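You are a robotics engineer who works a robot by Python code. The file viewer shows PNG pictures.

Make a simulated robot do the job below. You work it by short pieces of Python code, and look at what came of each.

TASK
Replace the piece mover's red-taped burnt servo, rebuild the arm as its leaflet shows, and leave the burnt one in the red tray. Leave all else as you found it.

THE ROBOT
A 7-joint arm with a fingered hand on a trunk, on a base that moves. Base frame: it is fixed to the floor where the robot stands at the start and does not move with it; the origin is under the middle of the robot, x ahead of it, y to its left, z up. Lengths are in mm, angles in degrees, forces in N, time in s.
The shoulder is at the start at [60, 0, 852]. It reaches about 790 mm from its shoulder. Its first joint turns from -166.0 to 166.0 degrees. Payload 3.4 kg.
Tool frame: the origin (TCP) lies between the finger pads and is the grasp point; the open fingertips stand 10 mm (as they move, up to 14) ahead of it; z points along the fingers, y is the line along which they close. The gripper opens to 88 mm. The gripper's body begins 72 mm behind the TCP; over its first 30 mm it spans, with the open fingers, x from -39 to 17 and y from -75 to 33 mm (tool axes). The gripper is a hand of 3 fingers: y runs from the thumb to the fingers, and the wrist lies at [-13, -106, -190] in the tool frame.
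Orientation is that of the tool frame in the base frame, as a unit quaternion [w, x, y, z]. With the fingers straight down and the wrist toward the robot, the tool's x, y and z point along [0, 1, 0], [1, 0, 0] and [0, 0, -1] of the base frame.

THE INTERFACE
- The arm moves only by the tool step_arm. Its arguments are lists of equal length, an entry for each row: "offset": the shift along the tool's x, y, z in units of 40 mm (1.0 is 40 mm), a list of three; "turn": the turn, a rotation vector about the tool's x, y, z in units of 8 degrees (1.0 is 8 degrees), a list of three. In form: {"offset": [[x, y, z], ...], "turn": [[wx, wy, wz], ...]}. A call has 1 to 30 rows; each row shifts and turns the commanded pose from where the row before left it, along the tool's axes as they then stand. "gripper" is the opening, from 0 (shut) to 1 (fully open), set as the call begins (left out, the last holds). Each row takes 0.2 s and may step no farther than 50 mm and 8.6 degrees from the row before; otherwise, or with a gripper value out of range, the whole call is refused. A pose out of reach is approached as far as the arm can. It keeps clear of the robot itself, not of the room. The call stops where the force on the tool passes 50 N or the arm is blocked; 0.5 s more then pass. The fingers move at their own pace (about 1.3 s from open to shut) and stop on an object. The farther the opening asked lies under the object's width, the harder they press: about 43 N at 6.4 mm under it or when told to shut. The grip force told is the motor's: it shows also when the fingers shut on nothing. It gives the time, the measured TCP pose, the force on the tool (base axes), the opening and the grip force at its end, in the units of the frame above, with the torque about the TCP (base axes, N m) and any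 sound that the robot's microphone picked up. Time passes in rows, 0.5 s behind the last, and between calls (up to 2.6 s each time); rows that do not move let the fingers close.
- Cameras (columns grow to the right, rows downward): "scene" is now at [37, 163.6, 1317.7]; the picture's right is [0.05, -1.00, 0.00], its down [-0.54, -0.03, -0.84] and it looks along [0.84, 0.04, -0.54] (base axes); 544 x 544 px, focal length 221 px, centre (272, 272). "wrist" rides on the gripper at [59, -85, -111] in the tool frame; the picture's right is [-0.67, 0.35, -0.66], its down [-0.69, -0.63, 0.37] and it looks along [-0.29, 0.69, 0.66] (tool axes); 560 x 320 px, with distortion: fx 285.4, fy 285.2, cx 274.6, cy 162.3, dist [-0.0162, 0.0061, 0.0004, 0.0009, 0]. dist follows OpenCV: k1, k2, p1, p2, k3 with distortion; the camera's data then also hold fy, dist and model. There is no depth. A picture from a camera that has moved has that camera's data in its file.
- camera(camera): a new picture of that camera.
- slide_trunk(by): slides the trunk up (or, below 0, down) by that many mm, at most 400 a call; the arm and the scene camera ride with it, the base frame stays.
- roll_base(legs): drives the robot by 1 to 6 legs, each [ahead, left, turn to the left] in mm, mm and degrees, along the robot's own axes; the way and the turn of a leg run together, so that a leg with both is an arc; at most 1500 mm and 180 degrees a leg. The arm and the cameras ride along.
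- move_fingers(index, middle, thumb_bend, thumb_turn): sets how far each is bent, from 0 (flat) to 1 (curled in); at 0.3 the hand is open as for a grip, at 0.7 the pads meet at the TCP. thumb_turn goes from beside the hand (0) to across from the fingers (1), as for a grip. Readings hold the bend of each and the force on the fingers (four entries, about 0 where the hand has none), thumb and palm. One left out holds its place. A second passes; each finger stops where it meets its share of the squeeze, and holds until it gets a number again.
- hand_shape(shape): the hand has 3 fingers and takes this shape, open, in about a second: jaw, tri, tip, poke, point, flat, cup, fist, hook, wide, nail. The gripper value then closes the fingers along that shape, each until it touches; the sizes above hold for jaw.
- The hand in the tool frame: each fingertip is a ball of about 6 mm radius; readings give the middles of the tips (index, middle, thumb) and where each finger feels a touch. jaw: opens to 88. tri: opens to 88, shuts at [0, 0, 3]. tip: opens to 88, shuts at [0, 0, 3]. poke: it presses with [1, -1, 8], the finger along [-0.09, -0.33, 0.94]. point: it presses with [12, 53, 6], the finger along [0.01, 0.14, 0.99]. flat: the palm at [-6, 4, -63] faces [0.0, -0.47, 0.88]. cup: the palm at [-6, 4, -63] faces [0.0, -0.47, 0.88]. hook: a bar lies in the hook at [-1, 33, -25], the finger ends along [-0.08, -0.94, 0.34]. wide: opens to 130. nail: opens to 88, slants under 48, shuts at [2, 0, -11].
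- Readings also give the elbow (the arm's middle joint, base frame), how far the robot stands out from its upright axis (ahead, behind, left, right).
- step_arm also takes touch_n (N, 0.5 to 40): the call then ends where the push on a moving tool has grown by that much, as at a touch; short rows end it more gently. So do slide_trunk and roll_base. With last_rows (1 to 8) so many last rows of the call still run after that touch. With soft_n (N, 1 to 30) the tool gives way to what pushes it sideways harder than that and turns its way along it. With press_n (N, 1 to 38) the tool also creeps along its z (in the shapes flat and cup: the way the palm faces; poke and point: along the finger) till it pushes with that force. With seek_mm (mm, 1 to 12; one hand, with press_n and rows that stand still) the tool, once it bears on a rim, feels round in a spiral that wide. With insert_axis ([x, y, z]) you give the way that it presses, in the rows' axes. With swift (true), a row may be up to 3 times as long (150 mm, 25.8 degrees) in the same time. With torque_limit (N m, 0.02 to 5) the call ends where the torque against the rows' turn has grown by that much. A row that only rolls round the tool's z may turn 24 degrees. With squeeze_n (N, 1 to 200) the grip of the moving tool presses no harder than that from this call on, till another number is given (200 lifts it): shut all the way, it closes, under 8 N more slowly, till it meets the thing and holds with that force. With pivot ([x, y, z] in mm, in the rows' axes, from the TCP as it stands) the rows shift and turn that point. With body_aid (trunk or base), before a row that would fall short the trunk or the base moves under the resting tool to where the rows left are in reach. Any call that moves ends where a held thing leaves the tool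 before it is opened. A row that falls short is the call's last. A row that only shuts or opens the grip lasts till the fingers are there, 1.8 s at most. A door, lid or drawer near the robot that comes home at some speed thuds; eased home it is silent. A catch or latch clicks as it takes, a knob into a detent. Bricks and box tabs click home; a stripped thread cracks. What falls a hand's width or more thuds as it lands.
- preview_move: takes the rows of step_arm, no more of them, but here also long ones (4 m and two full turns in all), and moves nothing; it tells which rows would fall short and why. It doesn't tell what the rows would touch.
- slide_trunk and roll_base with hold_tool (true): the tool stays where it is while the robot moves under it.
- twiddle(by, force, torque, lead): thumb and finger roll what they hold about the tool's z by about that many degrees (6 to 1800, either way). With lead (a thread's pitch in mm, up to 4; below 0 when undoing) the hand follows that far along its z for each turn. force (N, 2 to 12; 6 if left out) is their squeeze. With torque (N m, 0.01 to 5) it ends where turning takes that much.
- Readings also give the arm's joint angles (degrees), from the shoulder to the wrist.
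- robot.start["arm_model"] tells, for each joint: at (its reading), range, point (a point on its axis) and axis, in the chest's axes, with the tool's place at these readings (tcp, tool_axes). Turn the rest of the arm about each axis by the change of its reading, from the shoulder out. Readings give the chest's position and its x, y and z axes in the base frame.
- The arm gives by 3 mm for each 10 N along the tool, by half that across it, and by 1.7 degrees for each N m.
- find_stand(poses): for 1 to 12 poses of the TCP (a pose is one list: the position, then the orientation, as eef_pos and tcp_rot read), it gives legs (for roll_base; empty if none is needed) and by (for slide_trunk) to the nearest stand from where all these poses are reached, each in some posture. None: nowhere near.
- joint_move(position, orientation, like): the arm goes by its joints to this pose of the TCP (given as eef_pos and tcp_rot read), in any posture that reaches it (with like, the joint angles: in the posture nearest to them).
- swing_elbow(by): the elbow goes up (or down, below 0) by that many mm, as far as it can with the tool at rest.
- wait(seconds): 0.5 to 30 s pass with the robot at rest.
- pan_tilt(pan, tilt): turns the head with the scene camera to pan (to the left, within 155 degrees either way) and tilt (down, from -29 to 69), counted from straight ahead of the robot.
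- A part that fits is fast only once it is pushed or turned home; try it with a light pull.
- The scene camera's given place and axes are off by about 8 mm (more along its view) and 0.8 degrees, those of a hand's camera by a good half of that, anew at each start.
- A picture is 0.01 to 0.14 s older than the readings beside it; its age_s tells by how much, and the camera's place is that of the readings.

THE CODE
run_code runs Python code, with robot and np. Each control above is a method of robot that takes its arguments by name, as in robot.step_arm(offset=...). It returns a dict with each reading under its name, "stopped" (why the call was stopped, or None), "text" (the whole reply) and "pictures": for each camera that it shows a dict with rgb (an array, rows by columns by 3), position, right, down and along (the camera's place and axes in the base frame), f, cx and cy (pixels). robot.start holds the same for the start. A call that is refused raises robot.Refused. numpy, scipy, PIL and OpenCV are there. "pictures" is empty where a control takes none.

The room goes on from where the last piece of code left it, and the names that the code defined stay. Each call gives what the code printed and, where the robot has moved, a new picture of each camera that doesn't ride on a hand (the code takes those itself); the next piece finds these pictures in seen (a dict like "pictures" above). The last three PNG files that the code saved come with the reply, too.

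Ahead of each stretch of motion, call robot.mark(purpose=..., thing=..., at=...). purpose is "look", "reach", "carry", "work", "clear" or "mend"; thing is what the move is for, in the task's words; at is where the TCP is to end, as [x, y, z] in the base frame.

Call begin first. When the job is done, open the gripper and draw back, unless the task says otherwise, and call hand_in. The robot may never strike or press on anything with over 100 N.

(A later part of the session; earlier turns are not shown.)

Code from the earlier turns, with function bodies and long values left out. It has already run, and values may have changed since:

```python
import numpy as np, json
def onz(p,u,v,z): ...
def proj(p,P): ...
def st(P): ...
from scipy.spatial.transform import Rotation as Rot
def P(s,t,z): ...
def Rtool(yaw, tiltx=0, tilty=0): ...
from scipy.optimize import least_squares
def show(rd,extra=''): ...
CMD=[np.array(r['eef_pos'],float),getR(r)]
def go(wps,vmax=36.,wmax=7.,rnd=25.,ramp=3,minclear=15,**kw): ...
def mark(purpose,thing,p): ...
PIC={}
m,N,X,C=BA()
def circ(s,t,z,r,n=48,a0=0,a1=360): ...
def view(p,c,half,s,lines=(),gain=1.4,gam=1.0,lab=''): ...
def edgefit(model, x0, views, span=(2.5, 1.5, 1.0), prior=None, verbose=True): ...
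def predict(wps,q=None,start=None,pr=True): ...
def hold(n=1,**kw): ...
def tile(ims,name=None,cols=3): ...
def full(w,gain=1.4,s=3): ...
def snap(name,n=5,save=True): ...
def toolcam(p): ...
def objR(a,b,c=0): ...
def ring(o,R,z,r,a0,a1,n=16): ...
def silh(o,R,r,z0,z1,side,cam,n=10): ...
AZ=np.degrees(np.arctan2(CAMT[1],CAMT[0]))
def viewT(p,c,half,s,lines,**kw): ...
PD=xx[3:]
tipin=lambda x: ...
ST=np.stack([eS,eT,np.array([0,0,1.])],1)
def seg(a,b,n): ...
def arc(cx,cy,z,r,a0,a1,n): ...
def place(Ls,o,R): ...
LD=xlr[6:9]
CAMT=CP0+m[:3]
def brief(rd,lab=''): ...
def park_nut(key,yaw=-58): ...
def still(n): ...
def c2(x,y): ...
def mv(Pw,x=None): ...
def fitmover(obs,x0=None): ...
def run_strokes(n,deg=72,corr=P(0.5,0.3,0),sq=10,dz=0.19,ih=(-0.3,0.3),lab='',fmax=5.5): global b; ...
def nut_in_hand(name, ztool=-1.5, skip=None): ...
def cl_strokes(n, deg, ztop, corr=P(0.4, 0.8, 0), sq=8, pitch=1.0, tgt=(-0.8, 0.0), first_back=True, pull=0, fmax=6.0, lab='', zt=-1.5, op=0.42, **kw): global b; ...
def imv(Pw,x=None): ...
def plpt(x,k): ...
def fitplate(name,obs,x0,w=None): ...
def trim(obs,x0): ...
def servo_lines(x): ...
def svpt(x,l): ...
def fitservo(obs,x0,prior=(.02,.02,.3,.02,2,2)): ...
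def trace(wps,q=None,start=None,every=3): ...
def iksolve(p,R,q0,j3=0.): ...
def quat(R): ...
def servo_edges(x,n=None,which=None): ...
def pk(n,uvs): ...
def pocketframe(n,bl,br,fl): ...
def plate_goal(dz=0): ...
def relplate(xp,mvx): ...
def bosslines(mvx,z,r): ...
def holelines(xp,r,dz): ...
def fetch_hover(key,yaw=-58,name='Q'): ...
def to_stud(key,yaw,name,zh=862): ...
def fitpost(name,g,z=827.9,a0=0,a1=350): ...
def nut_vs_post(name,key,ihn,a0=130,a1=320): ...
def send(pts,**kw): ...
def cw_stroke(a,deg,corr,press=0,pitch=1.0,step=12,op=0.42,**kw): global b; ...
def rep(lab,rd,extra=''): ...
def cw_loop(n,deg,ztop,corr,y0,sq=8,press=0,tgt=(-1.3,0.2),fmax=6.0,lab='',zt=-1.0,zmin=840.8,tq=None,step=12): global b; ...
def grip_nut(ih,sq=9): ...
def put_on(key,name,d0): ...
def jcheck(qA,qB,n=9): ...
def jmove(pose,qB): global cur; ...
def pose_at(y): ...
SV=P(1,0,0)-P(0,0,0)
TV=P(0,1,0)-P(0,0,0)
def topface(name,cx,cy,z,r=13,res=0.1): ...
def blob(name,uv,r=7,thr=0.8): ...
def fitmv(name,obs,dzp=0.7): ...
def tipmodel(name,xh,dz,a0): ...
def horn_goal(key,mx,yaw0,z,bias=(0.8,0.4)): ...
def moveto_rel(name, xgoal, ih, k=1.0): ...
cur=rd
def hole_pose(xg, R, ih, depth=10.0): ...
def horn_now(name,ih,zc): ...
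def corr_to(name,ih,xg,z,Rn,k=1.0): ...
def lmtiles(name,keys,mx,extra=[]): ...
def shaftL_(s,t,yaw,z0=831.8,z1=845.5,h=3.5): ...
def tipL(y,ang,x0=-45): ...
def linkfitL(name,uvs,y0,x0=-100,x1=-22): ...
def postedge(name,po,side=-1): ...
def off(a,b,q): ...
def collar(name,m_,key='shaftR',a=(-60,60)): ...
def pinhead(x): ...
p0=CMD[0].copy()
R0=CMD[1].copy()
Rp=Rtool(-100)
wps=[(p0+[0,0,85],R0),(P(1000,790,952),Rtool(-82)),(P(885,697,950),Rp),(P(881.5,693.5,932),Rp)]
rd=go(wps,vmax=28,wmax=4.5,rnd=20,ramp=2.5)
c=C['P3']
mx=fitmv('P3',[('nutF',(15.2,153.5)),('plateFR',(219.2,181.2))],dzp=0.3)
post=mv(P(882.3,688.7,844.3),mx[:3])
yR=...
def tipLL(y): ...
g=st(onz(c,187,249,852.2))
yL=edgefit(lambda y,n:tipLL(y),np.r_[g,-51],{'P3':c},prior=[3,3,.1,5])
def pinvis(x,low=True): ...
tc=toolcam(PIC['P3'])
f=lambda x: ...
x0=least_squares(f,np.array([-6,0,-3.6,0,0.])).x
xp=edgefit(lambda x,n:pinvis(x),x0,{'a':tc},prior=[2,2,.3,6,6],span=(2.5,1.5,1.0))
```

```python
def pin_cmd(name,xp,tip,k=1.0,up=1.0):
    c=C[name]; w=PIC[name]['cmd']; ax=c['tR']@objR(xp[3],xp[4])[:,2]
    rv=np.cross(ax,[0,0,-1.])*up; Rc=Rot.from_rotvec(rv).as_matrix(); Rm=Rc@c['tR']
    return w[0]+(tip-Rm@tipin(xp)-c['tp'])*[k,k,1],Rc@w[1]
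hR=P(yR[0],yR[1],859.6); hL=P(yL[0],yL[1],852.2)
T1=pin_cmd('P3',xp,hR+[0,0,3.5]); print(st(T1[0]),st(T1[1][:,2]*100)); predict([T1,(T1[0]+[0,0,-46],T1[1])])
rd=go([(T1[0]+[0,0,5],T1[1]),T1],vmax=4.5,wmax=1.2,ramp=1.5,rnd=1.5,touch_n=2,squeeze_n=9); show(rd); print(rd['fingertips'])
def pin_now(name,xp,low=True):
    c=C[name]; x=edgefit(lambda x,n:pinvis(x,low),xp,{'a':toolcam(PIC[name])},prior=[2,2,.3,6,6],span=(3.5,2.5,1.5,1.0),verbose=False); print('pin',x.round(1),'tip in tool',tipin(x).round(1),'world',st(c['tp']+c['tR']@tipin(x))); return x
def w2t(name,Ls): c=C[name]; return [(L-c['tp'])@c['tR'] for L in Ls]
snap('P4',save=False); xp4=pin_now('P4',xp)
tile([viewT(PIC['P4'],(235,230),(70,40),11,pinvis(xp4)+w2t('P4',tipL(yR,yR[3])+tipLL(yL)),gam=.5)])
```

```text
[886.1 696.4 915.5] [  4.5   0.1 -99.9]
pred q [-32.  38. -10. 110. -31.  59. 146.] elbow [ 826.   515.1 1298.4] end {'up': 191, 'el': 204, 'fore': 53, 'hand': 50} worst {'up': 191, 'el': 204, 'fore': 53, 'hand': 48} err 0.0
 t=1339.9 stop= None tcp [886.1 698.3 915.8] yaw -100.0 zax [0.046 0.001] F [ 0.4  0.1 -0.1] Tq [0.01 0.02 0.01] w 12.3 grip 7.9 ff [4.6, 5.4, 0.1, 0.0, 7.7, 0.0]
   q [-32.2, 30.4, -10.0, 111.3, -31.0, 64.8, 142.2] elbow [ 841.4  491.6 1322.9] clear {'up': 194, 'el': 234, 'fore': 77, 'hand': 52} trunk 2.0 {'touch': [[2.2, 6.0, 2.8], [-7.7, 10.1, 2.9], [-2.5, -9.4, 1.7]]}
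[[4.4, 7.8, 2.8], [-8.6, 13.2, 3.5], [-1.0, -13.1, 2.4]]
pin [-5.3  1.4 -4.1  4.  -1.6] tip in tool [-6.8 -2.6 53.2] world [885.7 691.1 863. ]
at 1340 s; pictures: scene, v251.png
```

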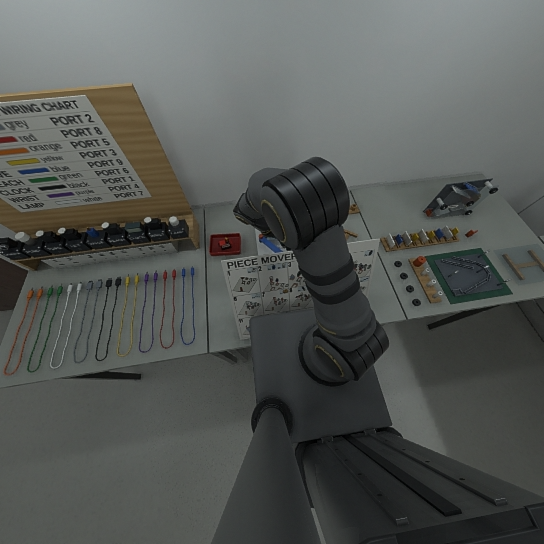

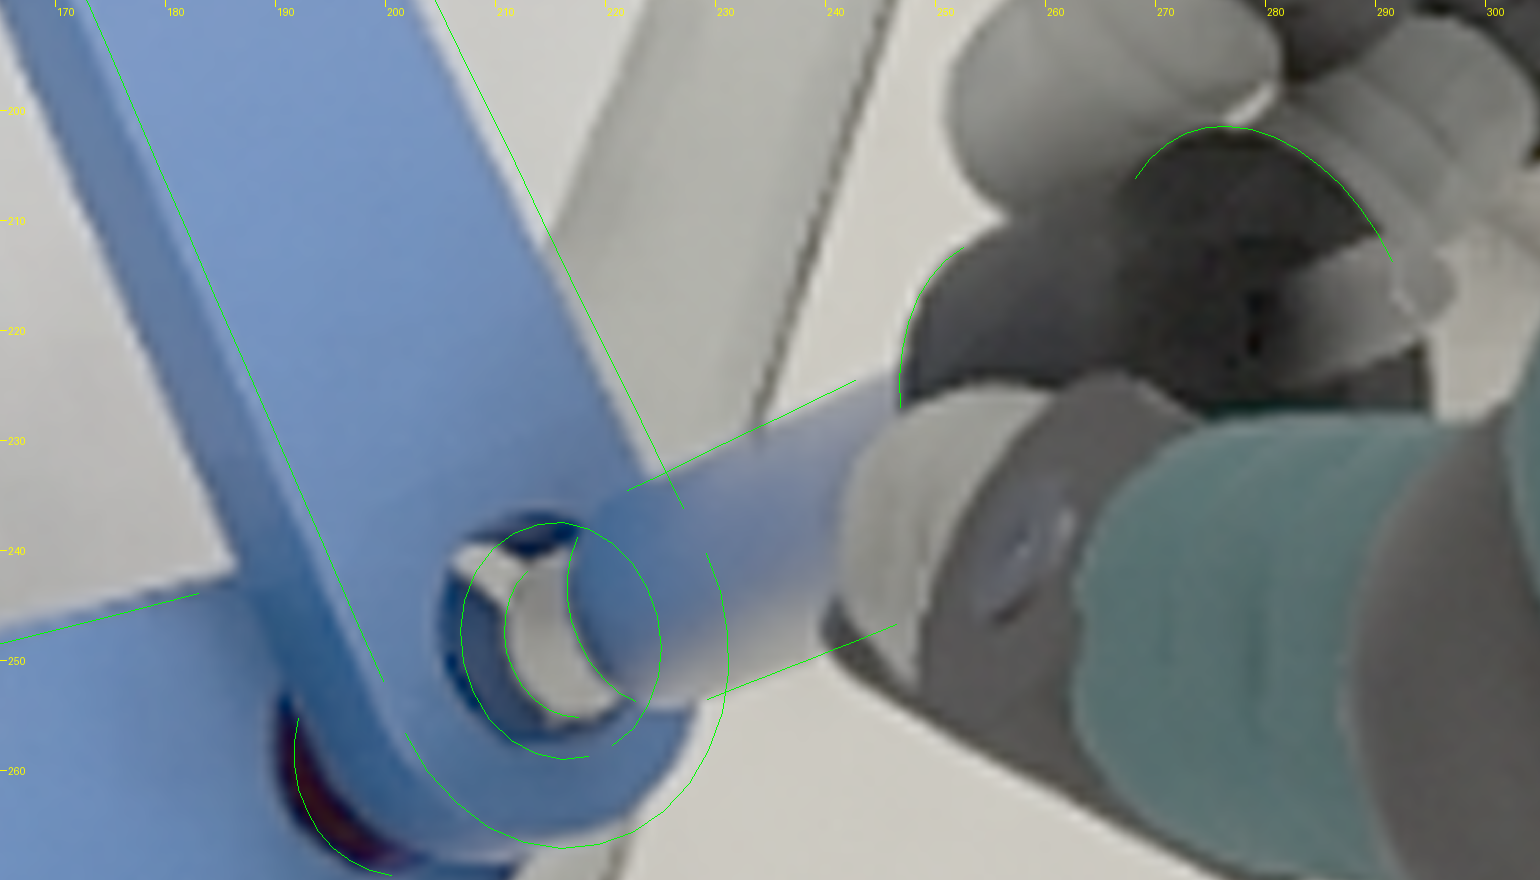

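```python
def tipRR(y,hole=True):
    o=P(y[0],y[1],y[2]); R=ST@Rot.from_euler('z',y[3],degrees=True).as_matrix(); w=lambda x:LD[1]+(LD[1]-LD[0])*x/124.5
    L=[seg((-70,w(-70),0),(-16,w(-16),0),14),seg((-70,-w(-70),0),(-6,-w(-6),0),14),seg((-70,-w(-70),-7.5),(-14,-w(-14),-7.5),14),arc(0,0,0,LD[1],-10,35,8)]
    return place(L+([arc(0,0,0,6.6,-170,-20,14)] if hole else []),o,R)
def links_now(name,yR,yL,hole=True,dz=0,lh=True):
    c=C[name]
    a=edgefit(lambda y,n:tipRR(y,hole),np.r_[yR[:2],859.6+dz,yR[3]],{name:c},prior=[3,3,.1,5],span=(4,2.5,1.5,1),verbose=False)
    b=edgefit(lambda y,n:tipLL(y)[0 if lh else 1:],np.r_[yL[:2],852.2+dz,yL[3]],{name:c},prior=[3,3,.1,5],span=(4,2.5,1.5,1),verbose=False); print('right',a.round(1),'left',b.round(1)); return a,b
def post_now(name,uvF,uvP):
    m_=fitmv(name,[('nutF',uvF),('plateFR',uvP)],dzp=0.3); return mv(P(882.3,688.7,844.3),m_[:3])
yR4,yL4=links_now('P4',yR+[-0.8,1,0,0],yL+[-0.8,1,0,0])
tile([viewT(PIC['P4'],(235,230),(70,40),11,pinvis(xp4)+w2t('P4',tipRR(yR4)+tipLL(yL4)),gam=.5)])
```

```text
right [ 886.7  691.4  859.5 -128.2] left [879.5 695.  852.2 -51.8]
at 1340 s; pictures: v252.png
```

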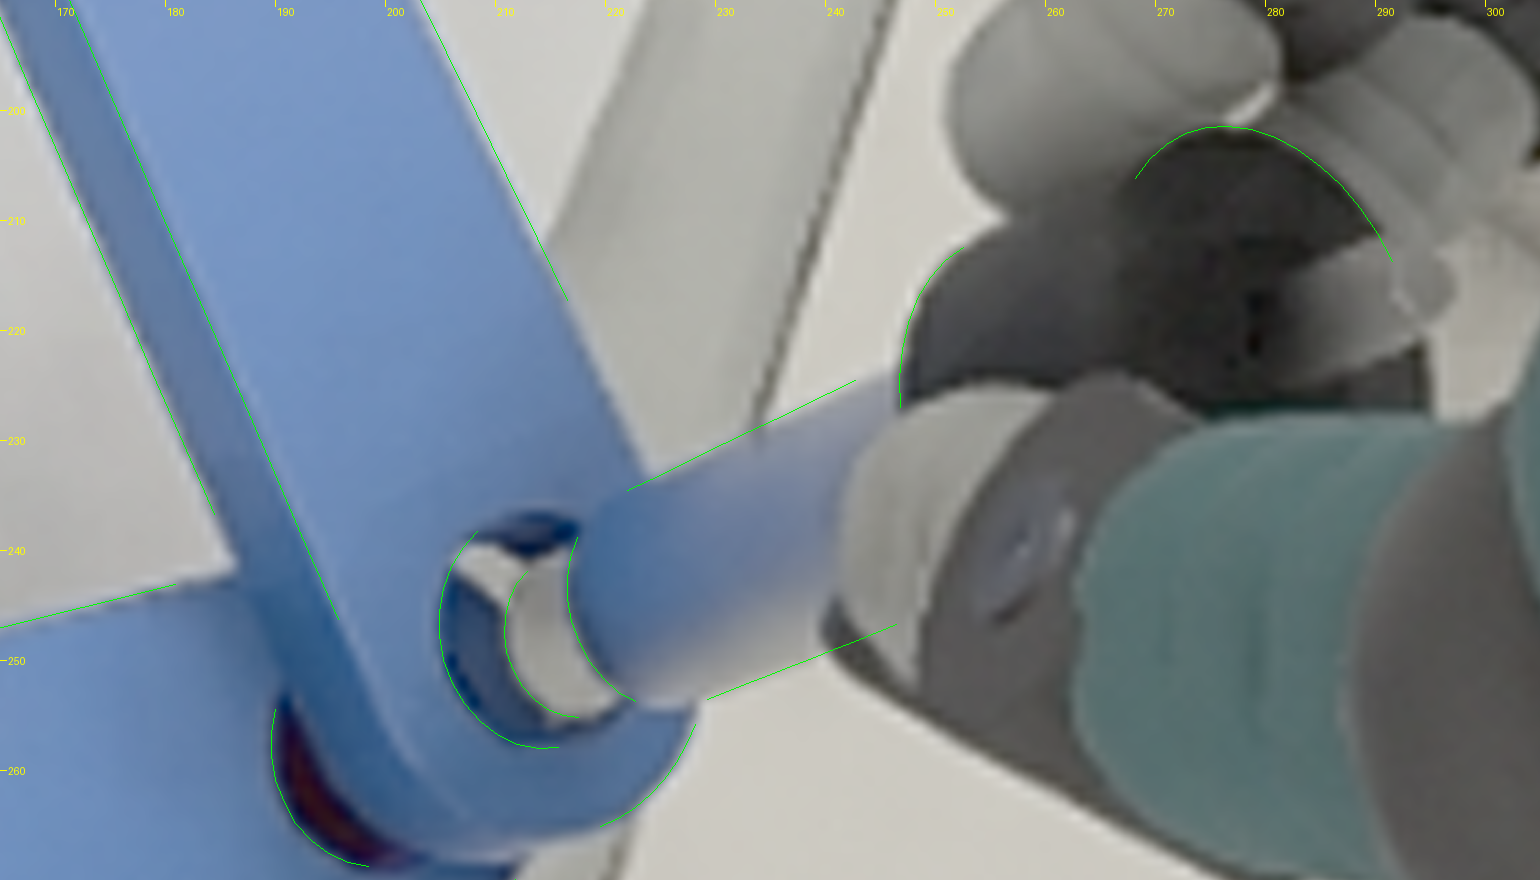

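```python
U=-0.786*SV+0.618*TV; V=0.618*SV+0.786*TV
c=C['P4']; tipw4=c['tp']+c['tR']@tipin(xp4); postP=P(881.9,693.3,0)
uv=lambda q,o: np.round([(q-o)@U,(q-o)@V],1)
print('tip',uv(tipw4,postP))
R=CMD[1].copy(); base=CMD[0]-tipw4
at=lambda u,v,z: (base+postP+u*U+v*V+[0,0,z],R)
rd=send([at(-4.4,1.0,z) for z in(862,860.5,858.5,856.5,855,854.6)],touch_n=2); brief(rd)
if not rd['stopped']:
    rd=send([at(u,0.8,854.6) for u in(-3.4,-1.7,0.2,1.9,3.1,3.6)],touch_n=3); brief(rd)
snap('P5',save=False); xp5=pin_now('P5',xp4,low=False)
yR5,yL5=links_now('P5',yR4+np.r_[st(6.3*U)[:2],0,-2.9],yL4,hole=False,lh=False)
tile([viewT(PIC['P5'],(235,230),(70,40),11,pinvis(xp5,False)+w2t('P5',tipRR(yR5,False)+tipLL(yL5)[1:]),gam=.5)])
```

```text
tip [-4.3  0.6]
 t=1341.5 None [886.8 697.5 907. ] yaw -100 F [-0.1 -0.1  0. ] Tz 0.05 w 11.3 tips [[4.0, 8.0, 3.0], [-9.0, 13.0, 4.0], [-1.0, -12.0, 3.0]] q [-32.0, 32.0, -10.0, 111.0, -31.0, 64.0, 143.0]
 t=1343.2 None [881.4 702.6 906.7] yaw -100 F [ 1.3  0.5 -0.2] Tz 0.03 w 10.3 tips [[5.0, 9.0, 3.0], [-9.0, 12.0, 2.0], [0.0, -13.0, 3.0]] q [-32.0, 33.0, -10.0, 109.0, -30.0, 65.0, 143.0]
pin [-4.6  0.3 -4.2 -0.8 -3.5] tip in tool [-8.   1.1 53.1] world [882.7 694.6 853.8]
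right [ 882.2  694.7  859.6 -131. ] left [879.6 694.7 852.2 -51.8]
at 1343 s; pictures: scene, v253.png
```

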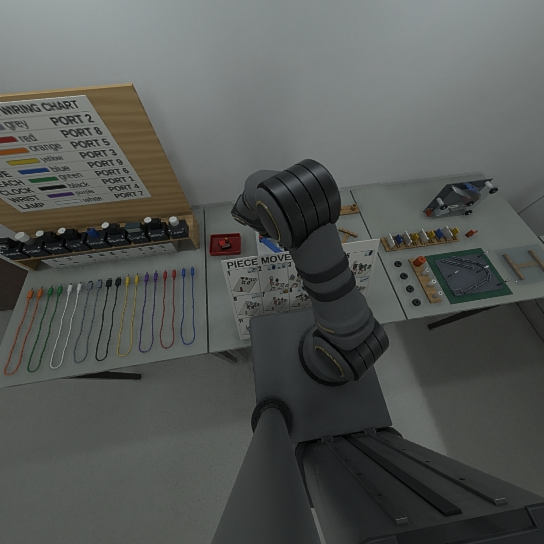

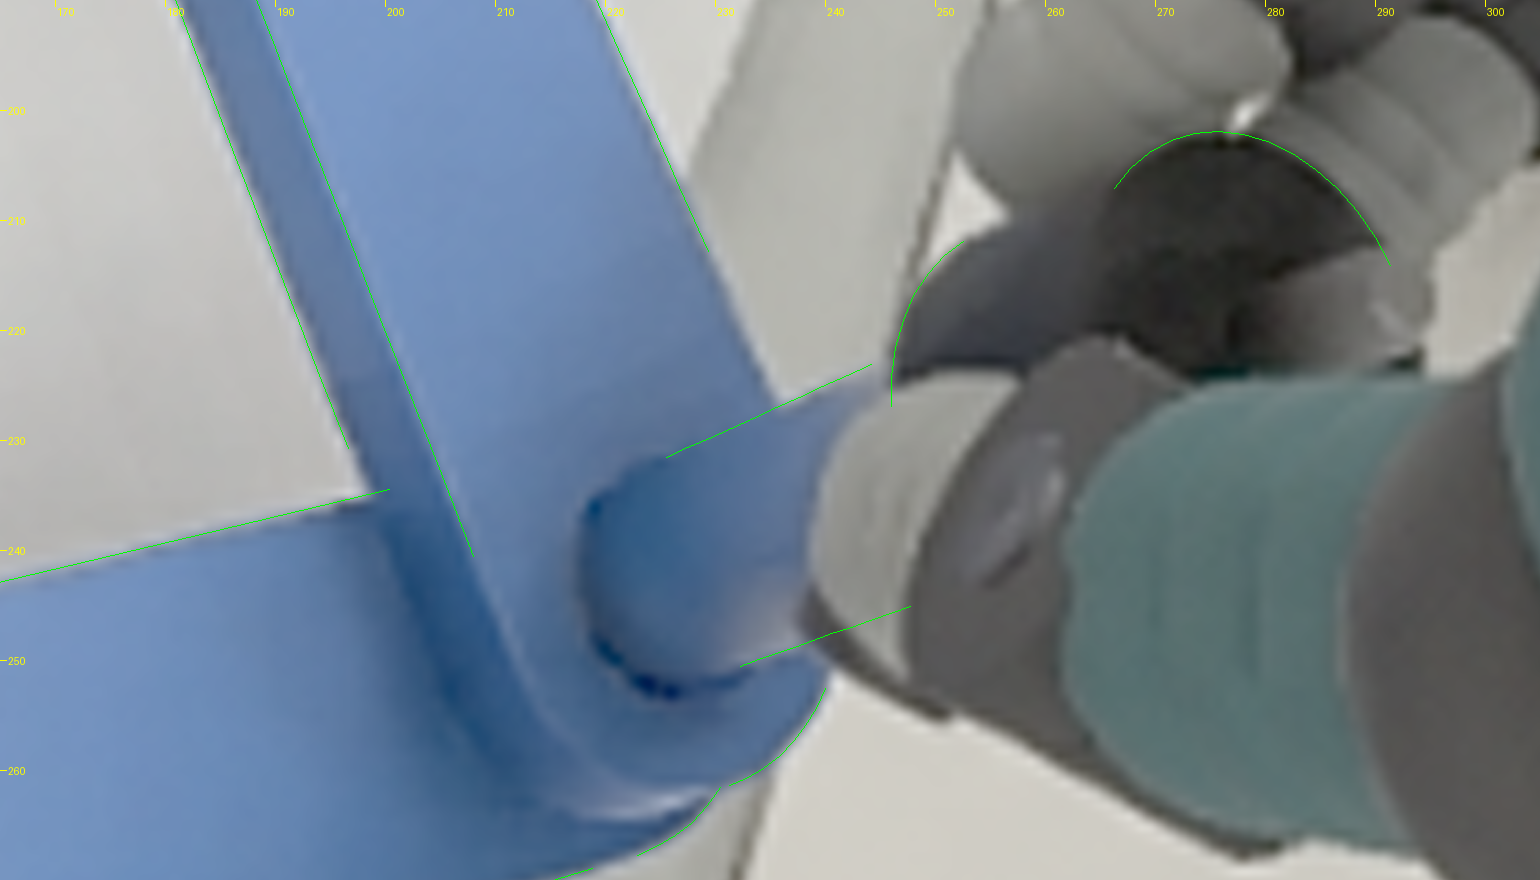

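```python
c=C['P5']; ax=c['tR']@objR(xp5[3],xp5[4])[:,2]; print('axis',uv(ax*57.3,0*ax))
tip5=c['tp']+c['tR']@tipin(xp5)
T1=pin_cmd('P5',xp5,tip5-1.5*U-0.4*V+[0,0,-0.6],up=0.6); print(st(T1[0]-CMD[0]),st(T1[1][:,2]*100))
rd=go([T1],vmax=1.5,wmax=0.9,ramp=1,touch_n=2); brief(rd)
snap('P6',save=False); xp6=pin_now('P6',xp5,low=False); c=C['P6']; ax=c['tR']@objR(xp6[3],xp6[4])[:,2]; print('axis',uv(ax*57.3,0*ax))
yR6,yL6=links_now('P6',yR5,yL5,hole=False,lh=False)
tile([viewT(PIC['P6'],(235,230),(70,40),11,pinvis(xp6,False)+w2t('P6',tipRR(yR6,False)+tipLL(yL6)[1:]+[circ(yR6[0],yR6[1],859.6,6.6)]),gam=.5)])
```

```text
axis [-4.3 -1.1]
[ 2.4 -3.2 -0.3] [  1.6   3.7 -99.9]
 t=1344.5 None [882.9 698.8 907.1] yaw -100 F [-0.5 -0.1 -0.1] Tz 0.0 w 10.3 tips [[5.0, 9.0, 3.0], [-9.0, 12.0, 2.0], [0.0, -13.0, 3.0]] q [-32.0, 31.0, -10.0, 112.0, -31.0, 62.0, 144.0]
pin [-4.6  0.2 -4.3 -0.6 -3.2] tip in tool [-7.7  0.8 53.1] world [884.  692.9 853.6]
axis [-1.7 -0.1]
right [ 882.7  694.2  859.5 -131. ] left [879.8 694.3 852.2 -51.8]
at 1345 s; pictures: scene, v254.png
```

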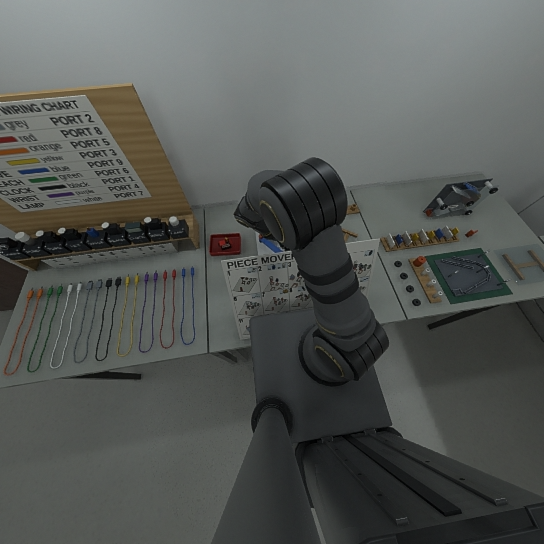

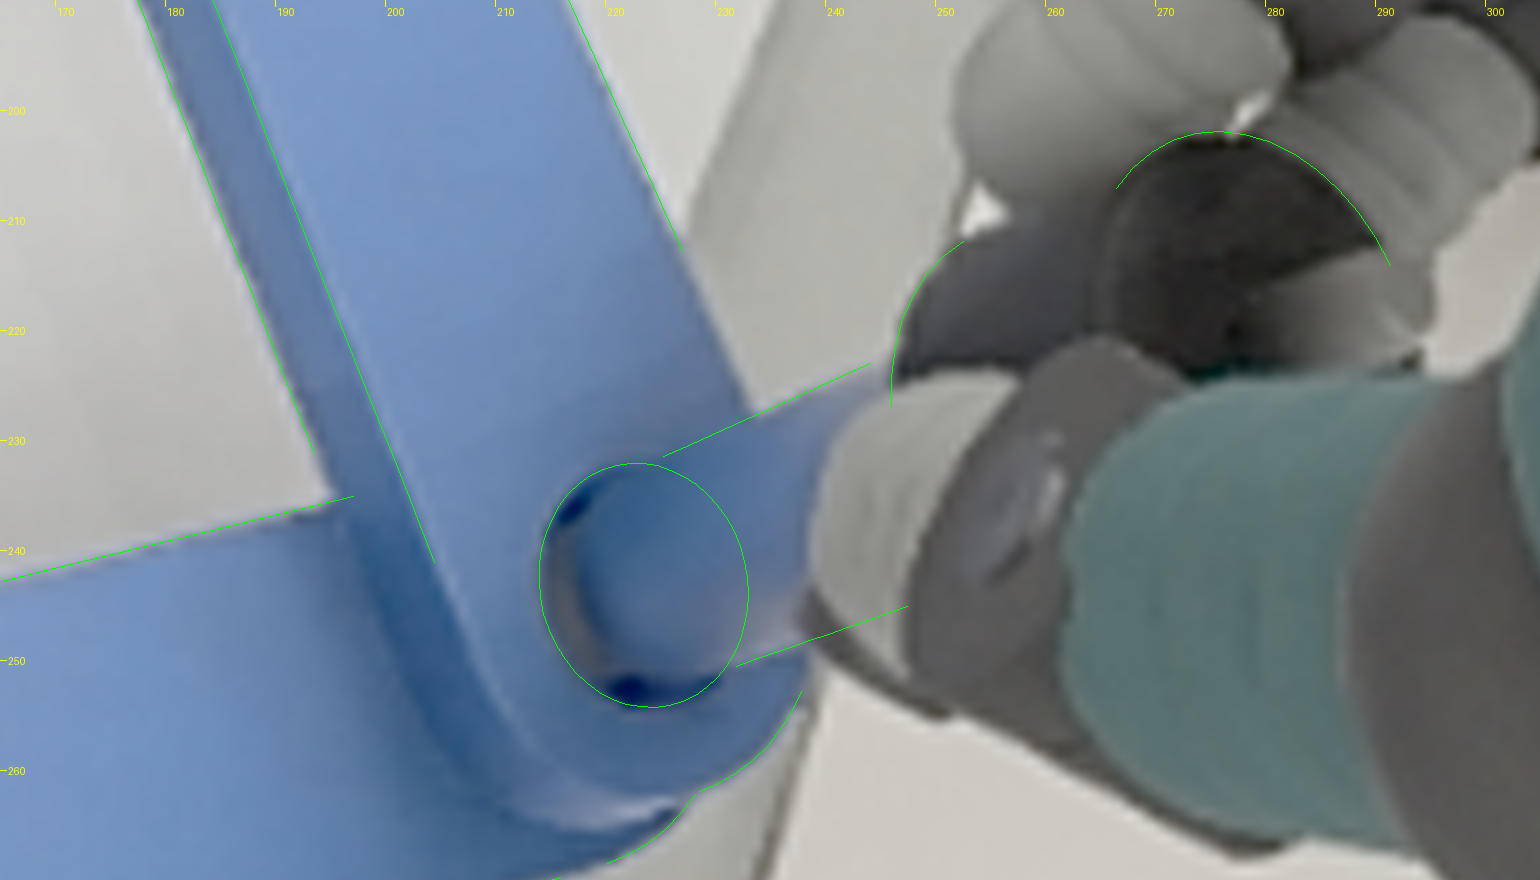

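```python
p=CMD[0].copy(); R=CMD[1].copy()
rd=send([(p+u*U+v*V,R) for u,v in[(1.0,-0.4),(2.4,-0.8),(3.6,-1.1),(4.2,-1.2),(4.2,-1.2),(3.2,-0.9),(2.2,-0.7)]],touch_n=3); brief(rd)
snap('P7',save=False); xp7=pin_now('P7',xp6,low=False); c=C['P7']; ax=c['tR']@objR(xp7[3],xp7[4])[:,2]; print('axis',uv(ax*57.3,0*ax))
yR7,yL7=links_now('P7',yR6,yL6,hole=False,lh=False)
def rel(name,xp,yR,yL):
    c=C[name]; t=c['tp']+c['tR']@tipin(xp); r=P(*yR[:3]); l=P(*yL[:3]); print('tip-right',uv(t,r),'left-right',uv(l,r),'tip z',t[2].round(1))
rel('P7',xp7,yR7,yL7)
tile([viewT(PIC['P7'],(235,230),(70,40),11,pinvis(xp7,False)+w2t('P7',tipRR(yR7,False)+tipLL(yL7)[1:]+[circ(yR7[0],yR7[1],859.6,6.6)]),gam=.5)])
```

```text
t=1346.5 None [882.7 699.2 908.1] yaw -100 F [-0.2 -0.1 -0.3] Tz 0.0 w 11.6 tips [[5.0, 9.0, 3.0], [-10.0, 14.0, 4.0], [-0.0, -12.0, 2.0]] q [-33.0, 31.0, -10.0, 112.0, -31.0, 62.0, 144.0]
pin [-4.7  0.8 -4.4  0.4 -3.3] tip in tool [-8.   0.5 52.9] world [882.5 693.3 854.2]
axis [-0.9 -0.7]
right [ 880.   696.3  859.6 -132.8] left [880.8 693.9 852.2 -51.7]
tip-right [-3.8 -0.8] left-right [-2.1 -1.4] tip z 854.2
at 1346 s; pictures: scene, v255.png
```

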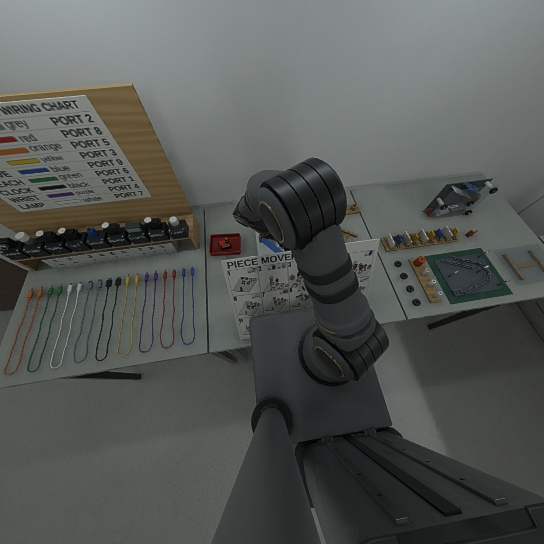

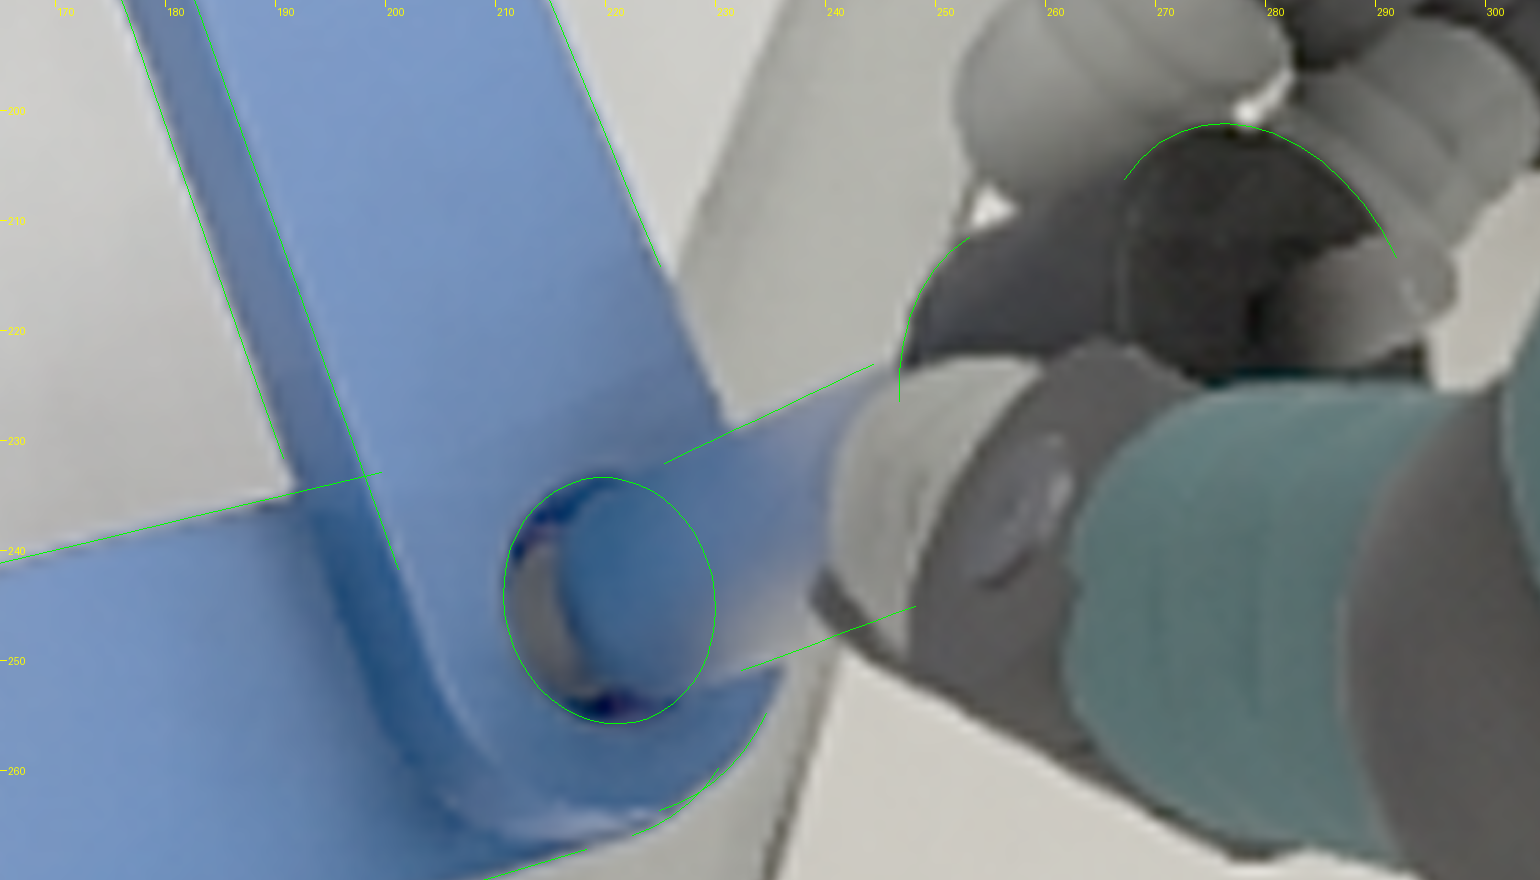

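```python
p=CMD[0]+0.45*U-0.2*V
rd=send([(p+[0,0,-z],R) for z in(0.8,2,3.2,4.4,5.6,6.8,7.9,8.6)],touch_n=2); brief(rd)
snap('P8',save=False); xp8=pin_now('P8',xp7,low=False); c=C['P8']; ax=c['tR']@objR(xp8[3],xp8[4])[:,2]; print('axis',uv(ax*57.3,0*ax))
yR8,yL8=links_now('P8',yR7,yL7,hole=False,lh=False); rel('P8',xp8,yR8,yL8)
tile([viewT(PIC['P8'],(235,230),(70,40),11,pinvis(xp8,False)[:2]+w2t('P8',tipRR(yR8,False)+tipLL(yL8)[1:]),gam=.5)])
```

```text
t=1348.7 None [881.3 699.2 897.9] yaw -100 F [ 0.3 -1.1  0.3] Tz -0.02 w 12.5 tips [[5.0, 9.0, 3.0], [-9.0, 12.0, 3.0], [-0.0, -12.0, 2.0]] q [-33.0, 33.0, -10.0, 112.0, -31.0, 61.0, 145.0]
pin [-5.   0.9 -4.6  1.9 -3.1] tip in tool [-8.1 -1.  52.7] world [880.4 692.9 845.5]
axis [ 0.6 -1.2]
right [ 879.9  694.5  859.6 -132.3] left [881.4 691.5 852.2 -51.7]
tip-right [-1.3 -1. ] left-right [-3.  -1.4] tip z 845.5
at 1349 s; pictures: scene, v256.png
```

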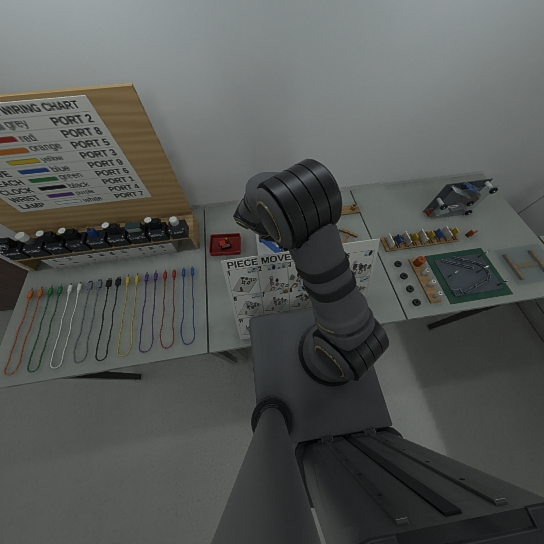

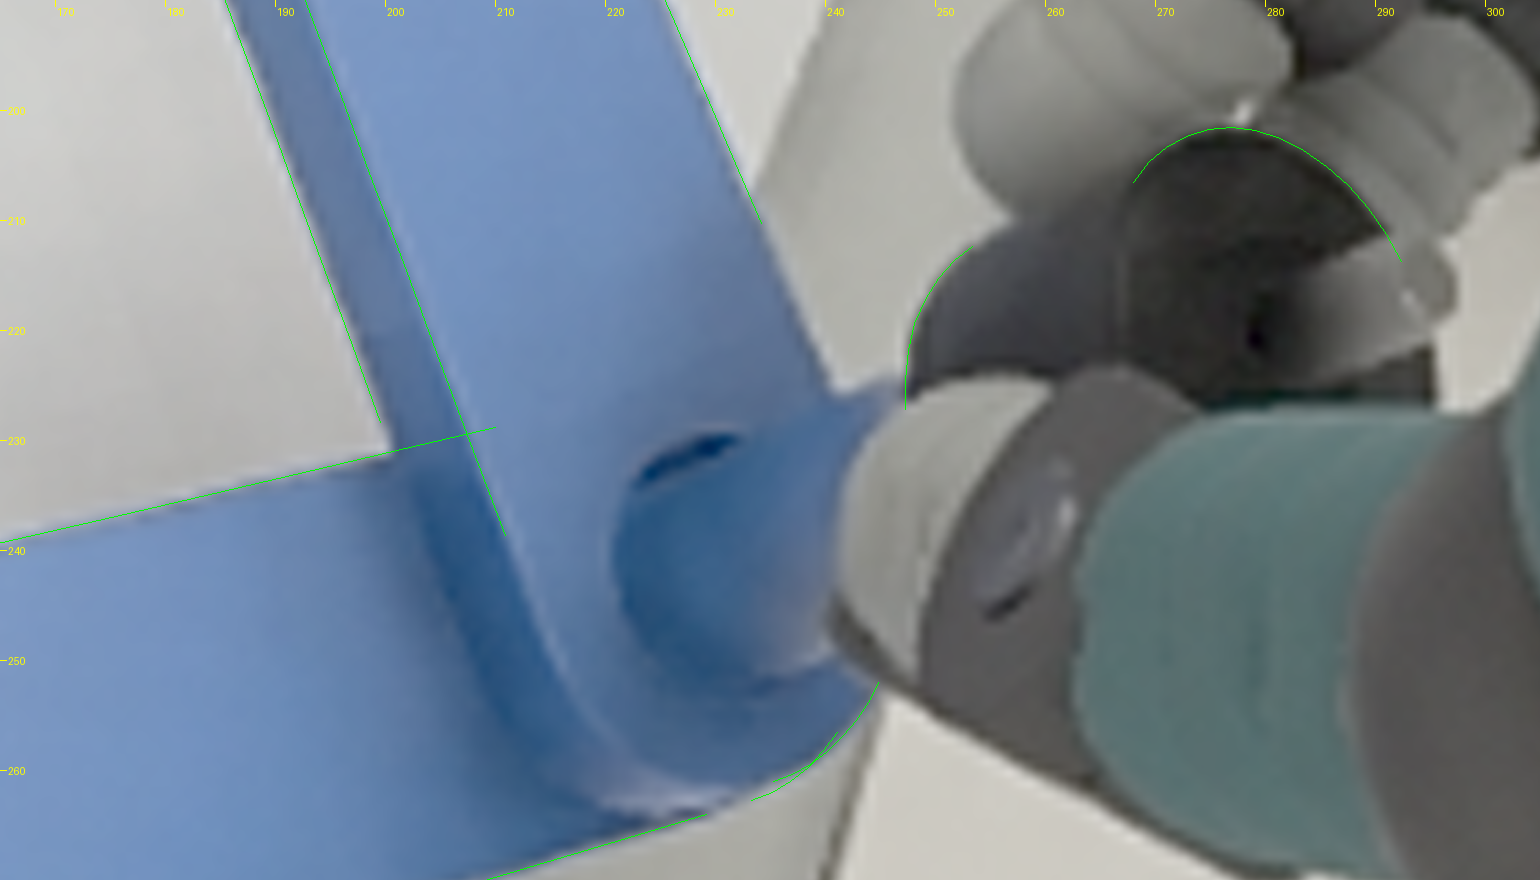

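```python
p=CMD[0].copy()
rd=send([(p-u*U-0.1*u*V,R) for u in(0.8,2.2,3.6,4.9,5.8)],touch_n=3); brief(rd)
snap('P9',save=False); xp9=pin_now('P9',xp8,low=False); c=C['P9']; ax=c['tR']@objR(xp9[3],xp9[4])[:,2]; print('axis',uv(ax*57.3,0*ax))
yR9,yL9=links_now('P9',yR8+np.r_[st(-4*U)[:2],0,1.8],yL8,hole=False,lh=False); rel('P9',xp9,yR9,yL9)
tile([viewT(PIC['P9'],(235,230),(70,40),11,pinvis(xp9,False)[:2]+w2t('P9',tipRR(yR9,False)+tipLL(yL9)[1:]),gam=.5)]+lmtiles('P9',('nutF','plateFR'),mx),cols=1)
```

```text
t=1350.0 None [885.4 696.1 898.5] yaw -100 F [-1.   0.3  0. ] Tz 0.04 w 12.4 tips [[5.0, 9.0, 3.0], [-9.0, 12.0, 3.0], [-0.0, -12.0, 2.0]] q [-33.0, 32.0, -10.0, 113.0, -31.0, 60.0, 145.0]
pin [-5.   0.6 -4.7  1.7 -1.7] tip in tool [-6.7 -1.1 52.7] world [884.2 691.2 846.1]
axis [1.  0.1]
right [ 883.1  692.9  859.6 -130.3] left [883.4 691.5 852.3 -51.2]
tip-right [-1.9 -0.7] left-right [-1.1 -0.9] tip z 846.1
at 1350 s; pictures: scene
```

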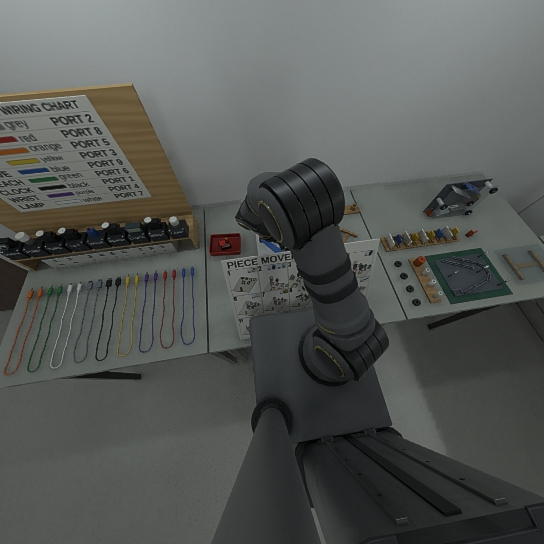

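```python
tile([viewT(PIC['P9'],(235,230),(70,40),9,pinvis(xp9,False)[:2]+w2t('P9',tipRR(yR9,False)+tipLL(yL9)[1:]),gam=.5)])
tile(lmtiles('P9',('nutF','plateFR'),mx)); full(PIC['P9'])
```

```text
at 1350 s; pictures: v258.png, v259.png, v260.png
```

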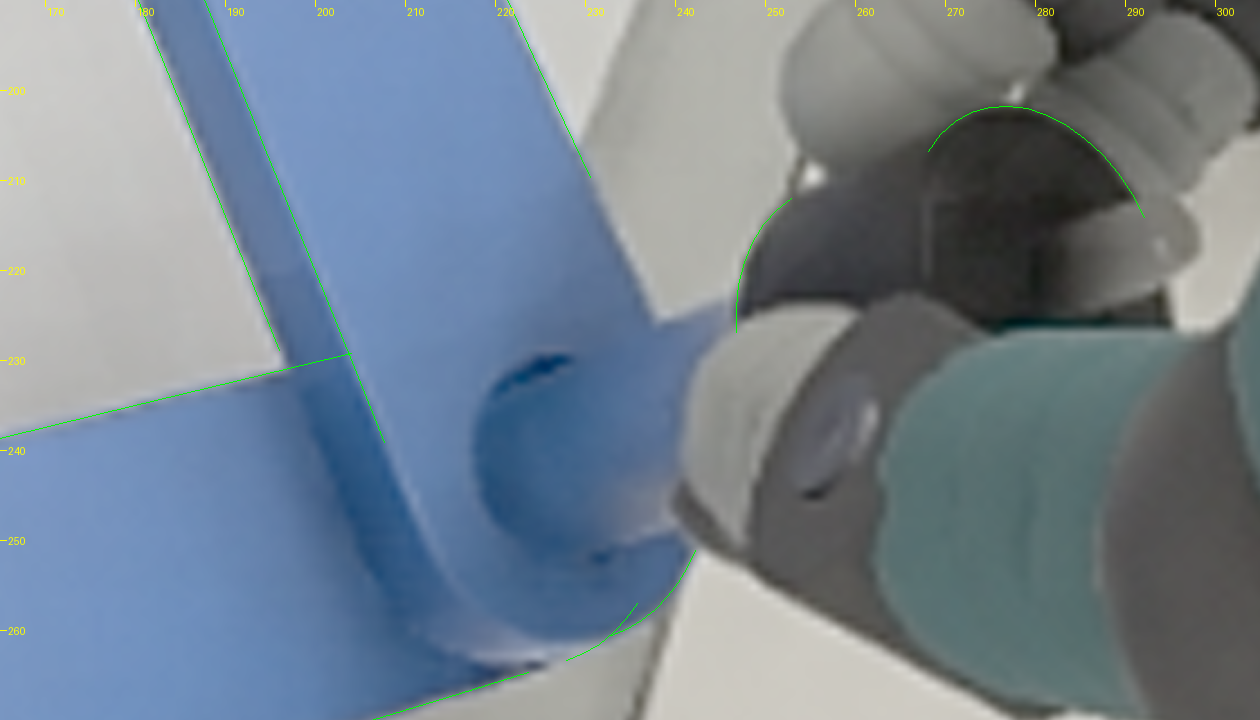

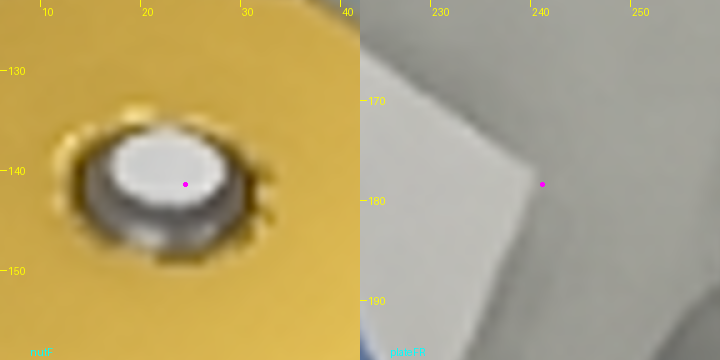

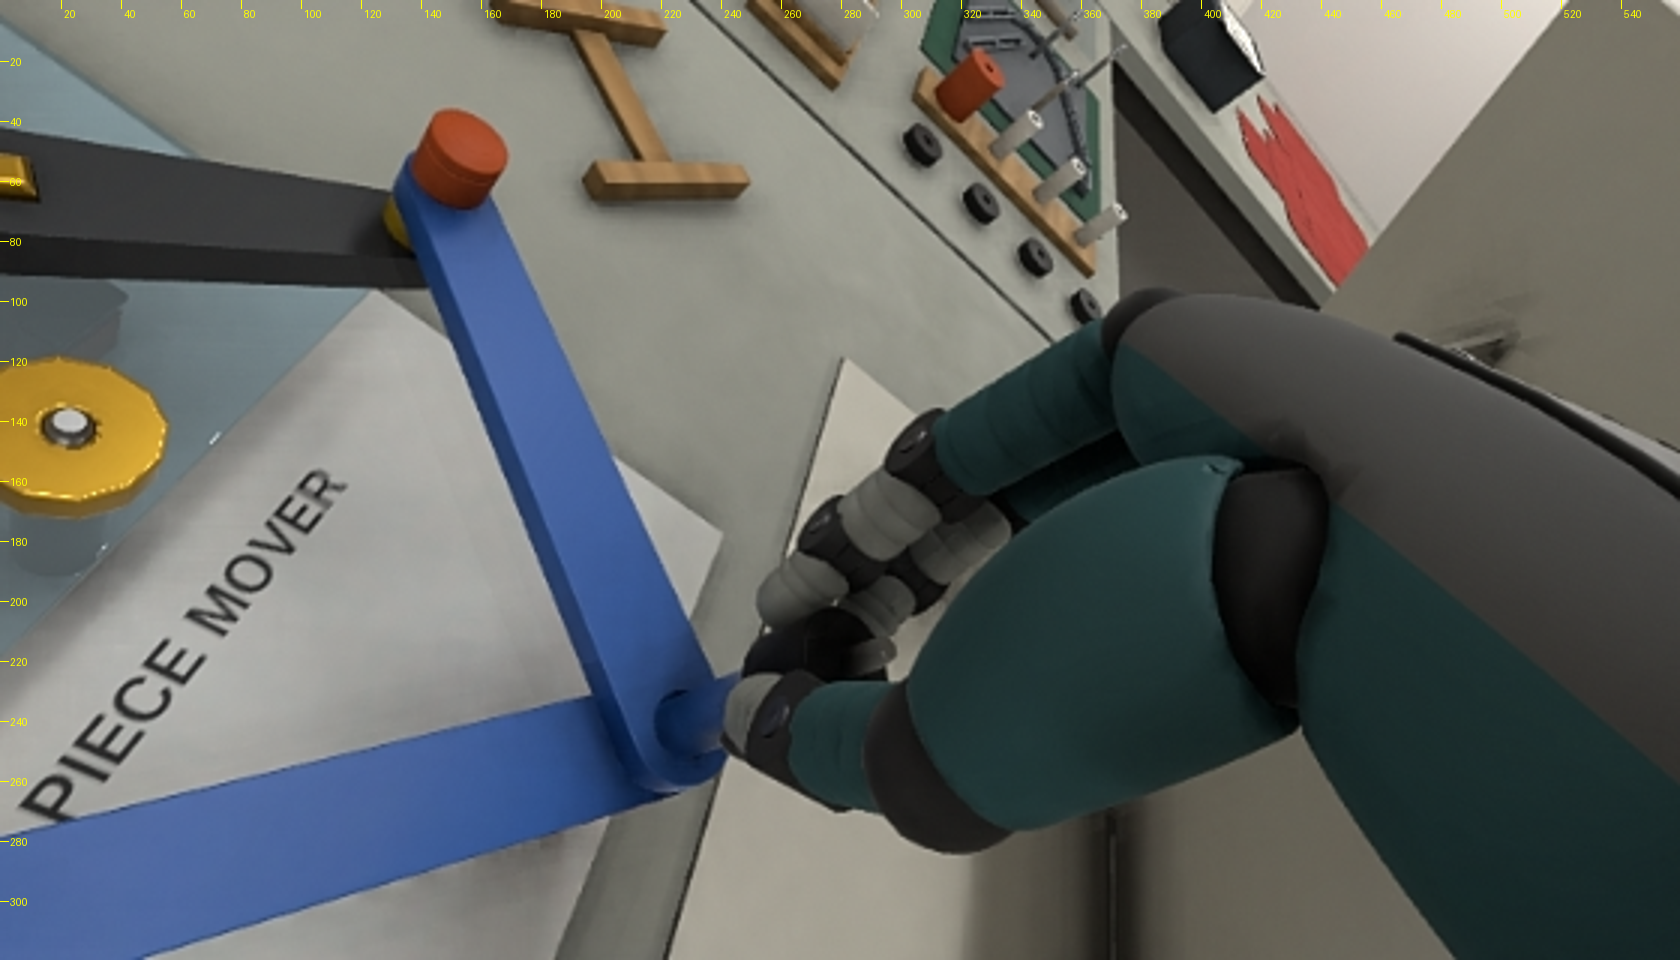

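```python
po9=post_now('P9',(22.8,139.6),(240.8,177.4)); print('post',st(po9),'right rel post',uv(P(*yR9[:3]),po9),'left lateral',uv(P(*yL9[:3]),po9))
a,b_=links_now('A6',np.array([882,689,859.6,-130.2]),np.array([882,689,852.2,-50.6]),hole=True,lh=False)
tile(lmtiles('A6',('nutF','plateFR'),np.zeros(3))+[view(C['A6'],(205,240),36,5,tipRR(a)+tipLL(b_)[1:],gam=.6)])
```

```text
mv [ 2.33  4.21 -0.85  0.08] [ 0.1  0.  -0.2  0.1  0.1]
post [882.5 692.9 844.3] right rel post [-0.5  0.4] left lateral [-1.6 -0.5]
right [ 882.4  689.8  859.6 -129.8] left [884.2 686.9 852.3 -50.5]
at 1350 s; pictures: v261.png
```

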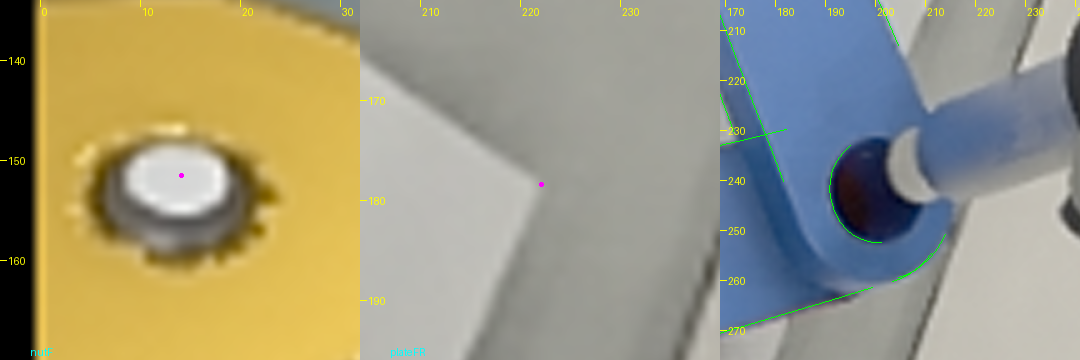

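```python
p=CMD[0].copy(); R=CMD[1].copy()
rows=[(0.8,0.3),(1.4,1.2),(1.6,2.4),(1.6,3.6),(1.6,5.0),(1.6,6.6),(1.5,8.2),(1.4,9.8),(1.3,11.4),(1.2,13)]
rd=send([(p+u*U+[0,0,-z],R) for u,z in rows],touch_n=2.5); brief(rd)
snap('P10',save=False); c=C['P10']
tile([viewT(PIC['P10'],(245,230),(60,40),11,[],gam=.5)])
```

```text
t=1352.5 None [884.3 696.  886.4] yaw -100 F [0.9 1.2 0.2] Tz 0.0 w 12.1 tips [[5.0, 9.0, 3.0], [-9.0, 12.0, 3.0], [1.0, -12.0, 2.0]] q [-33.0, 34.0, -10.0, 113.0, -31.0, 58.0, 146.0]
at 1353 s; pictures: scene, v262.png
```

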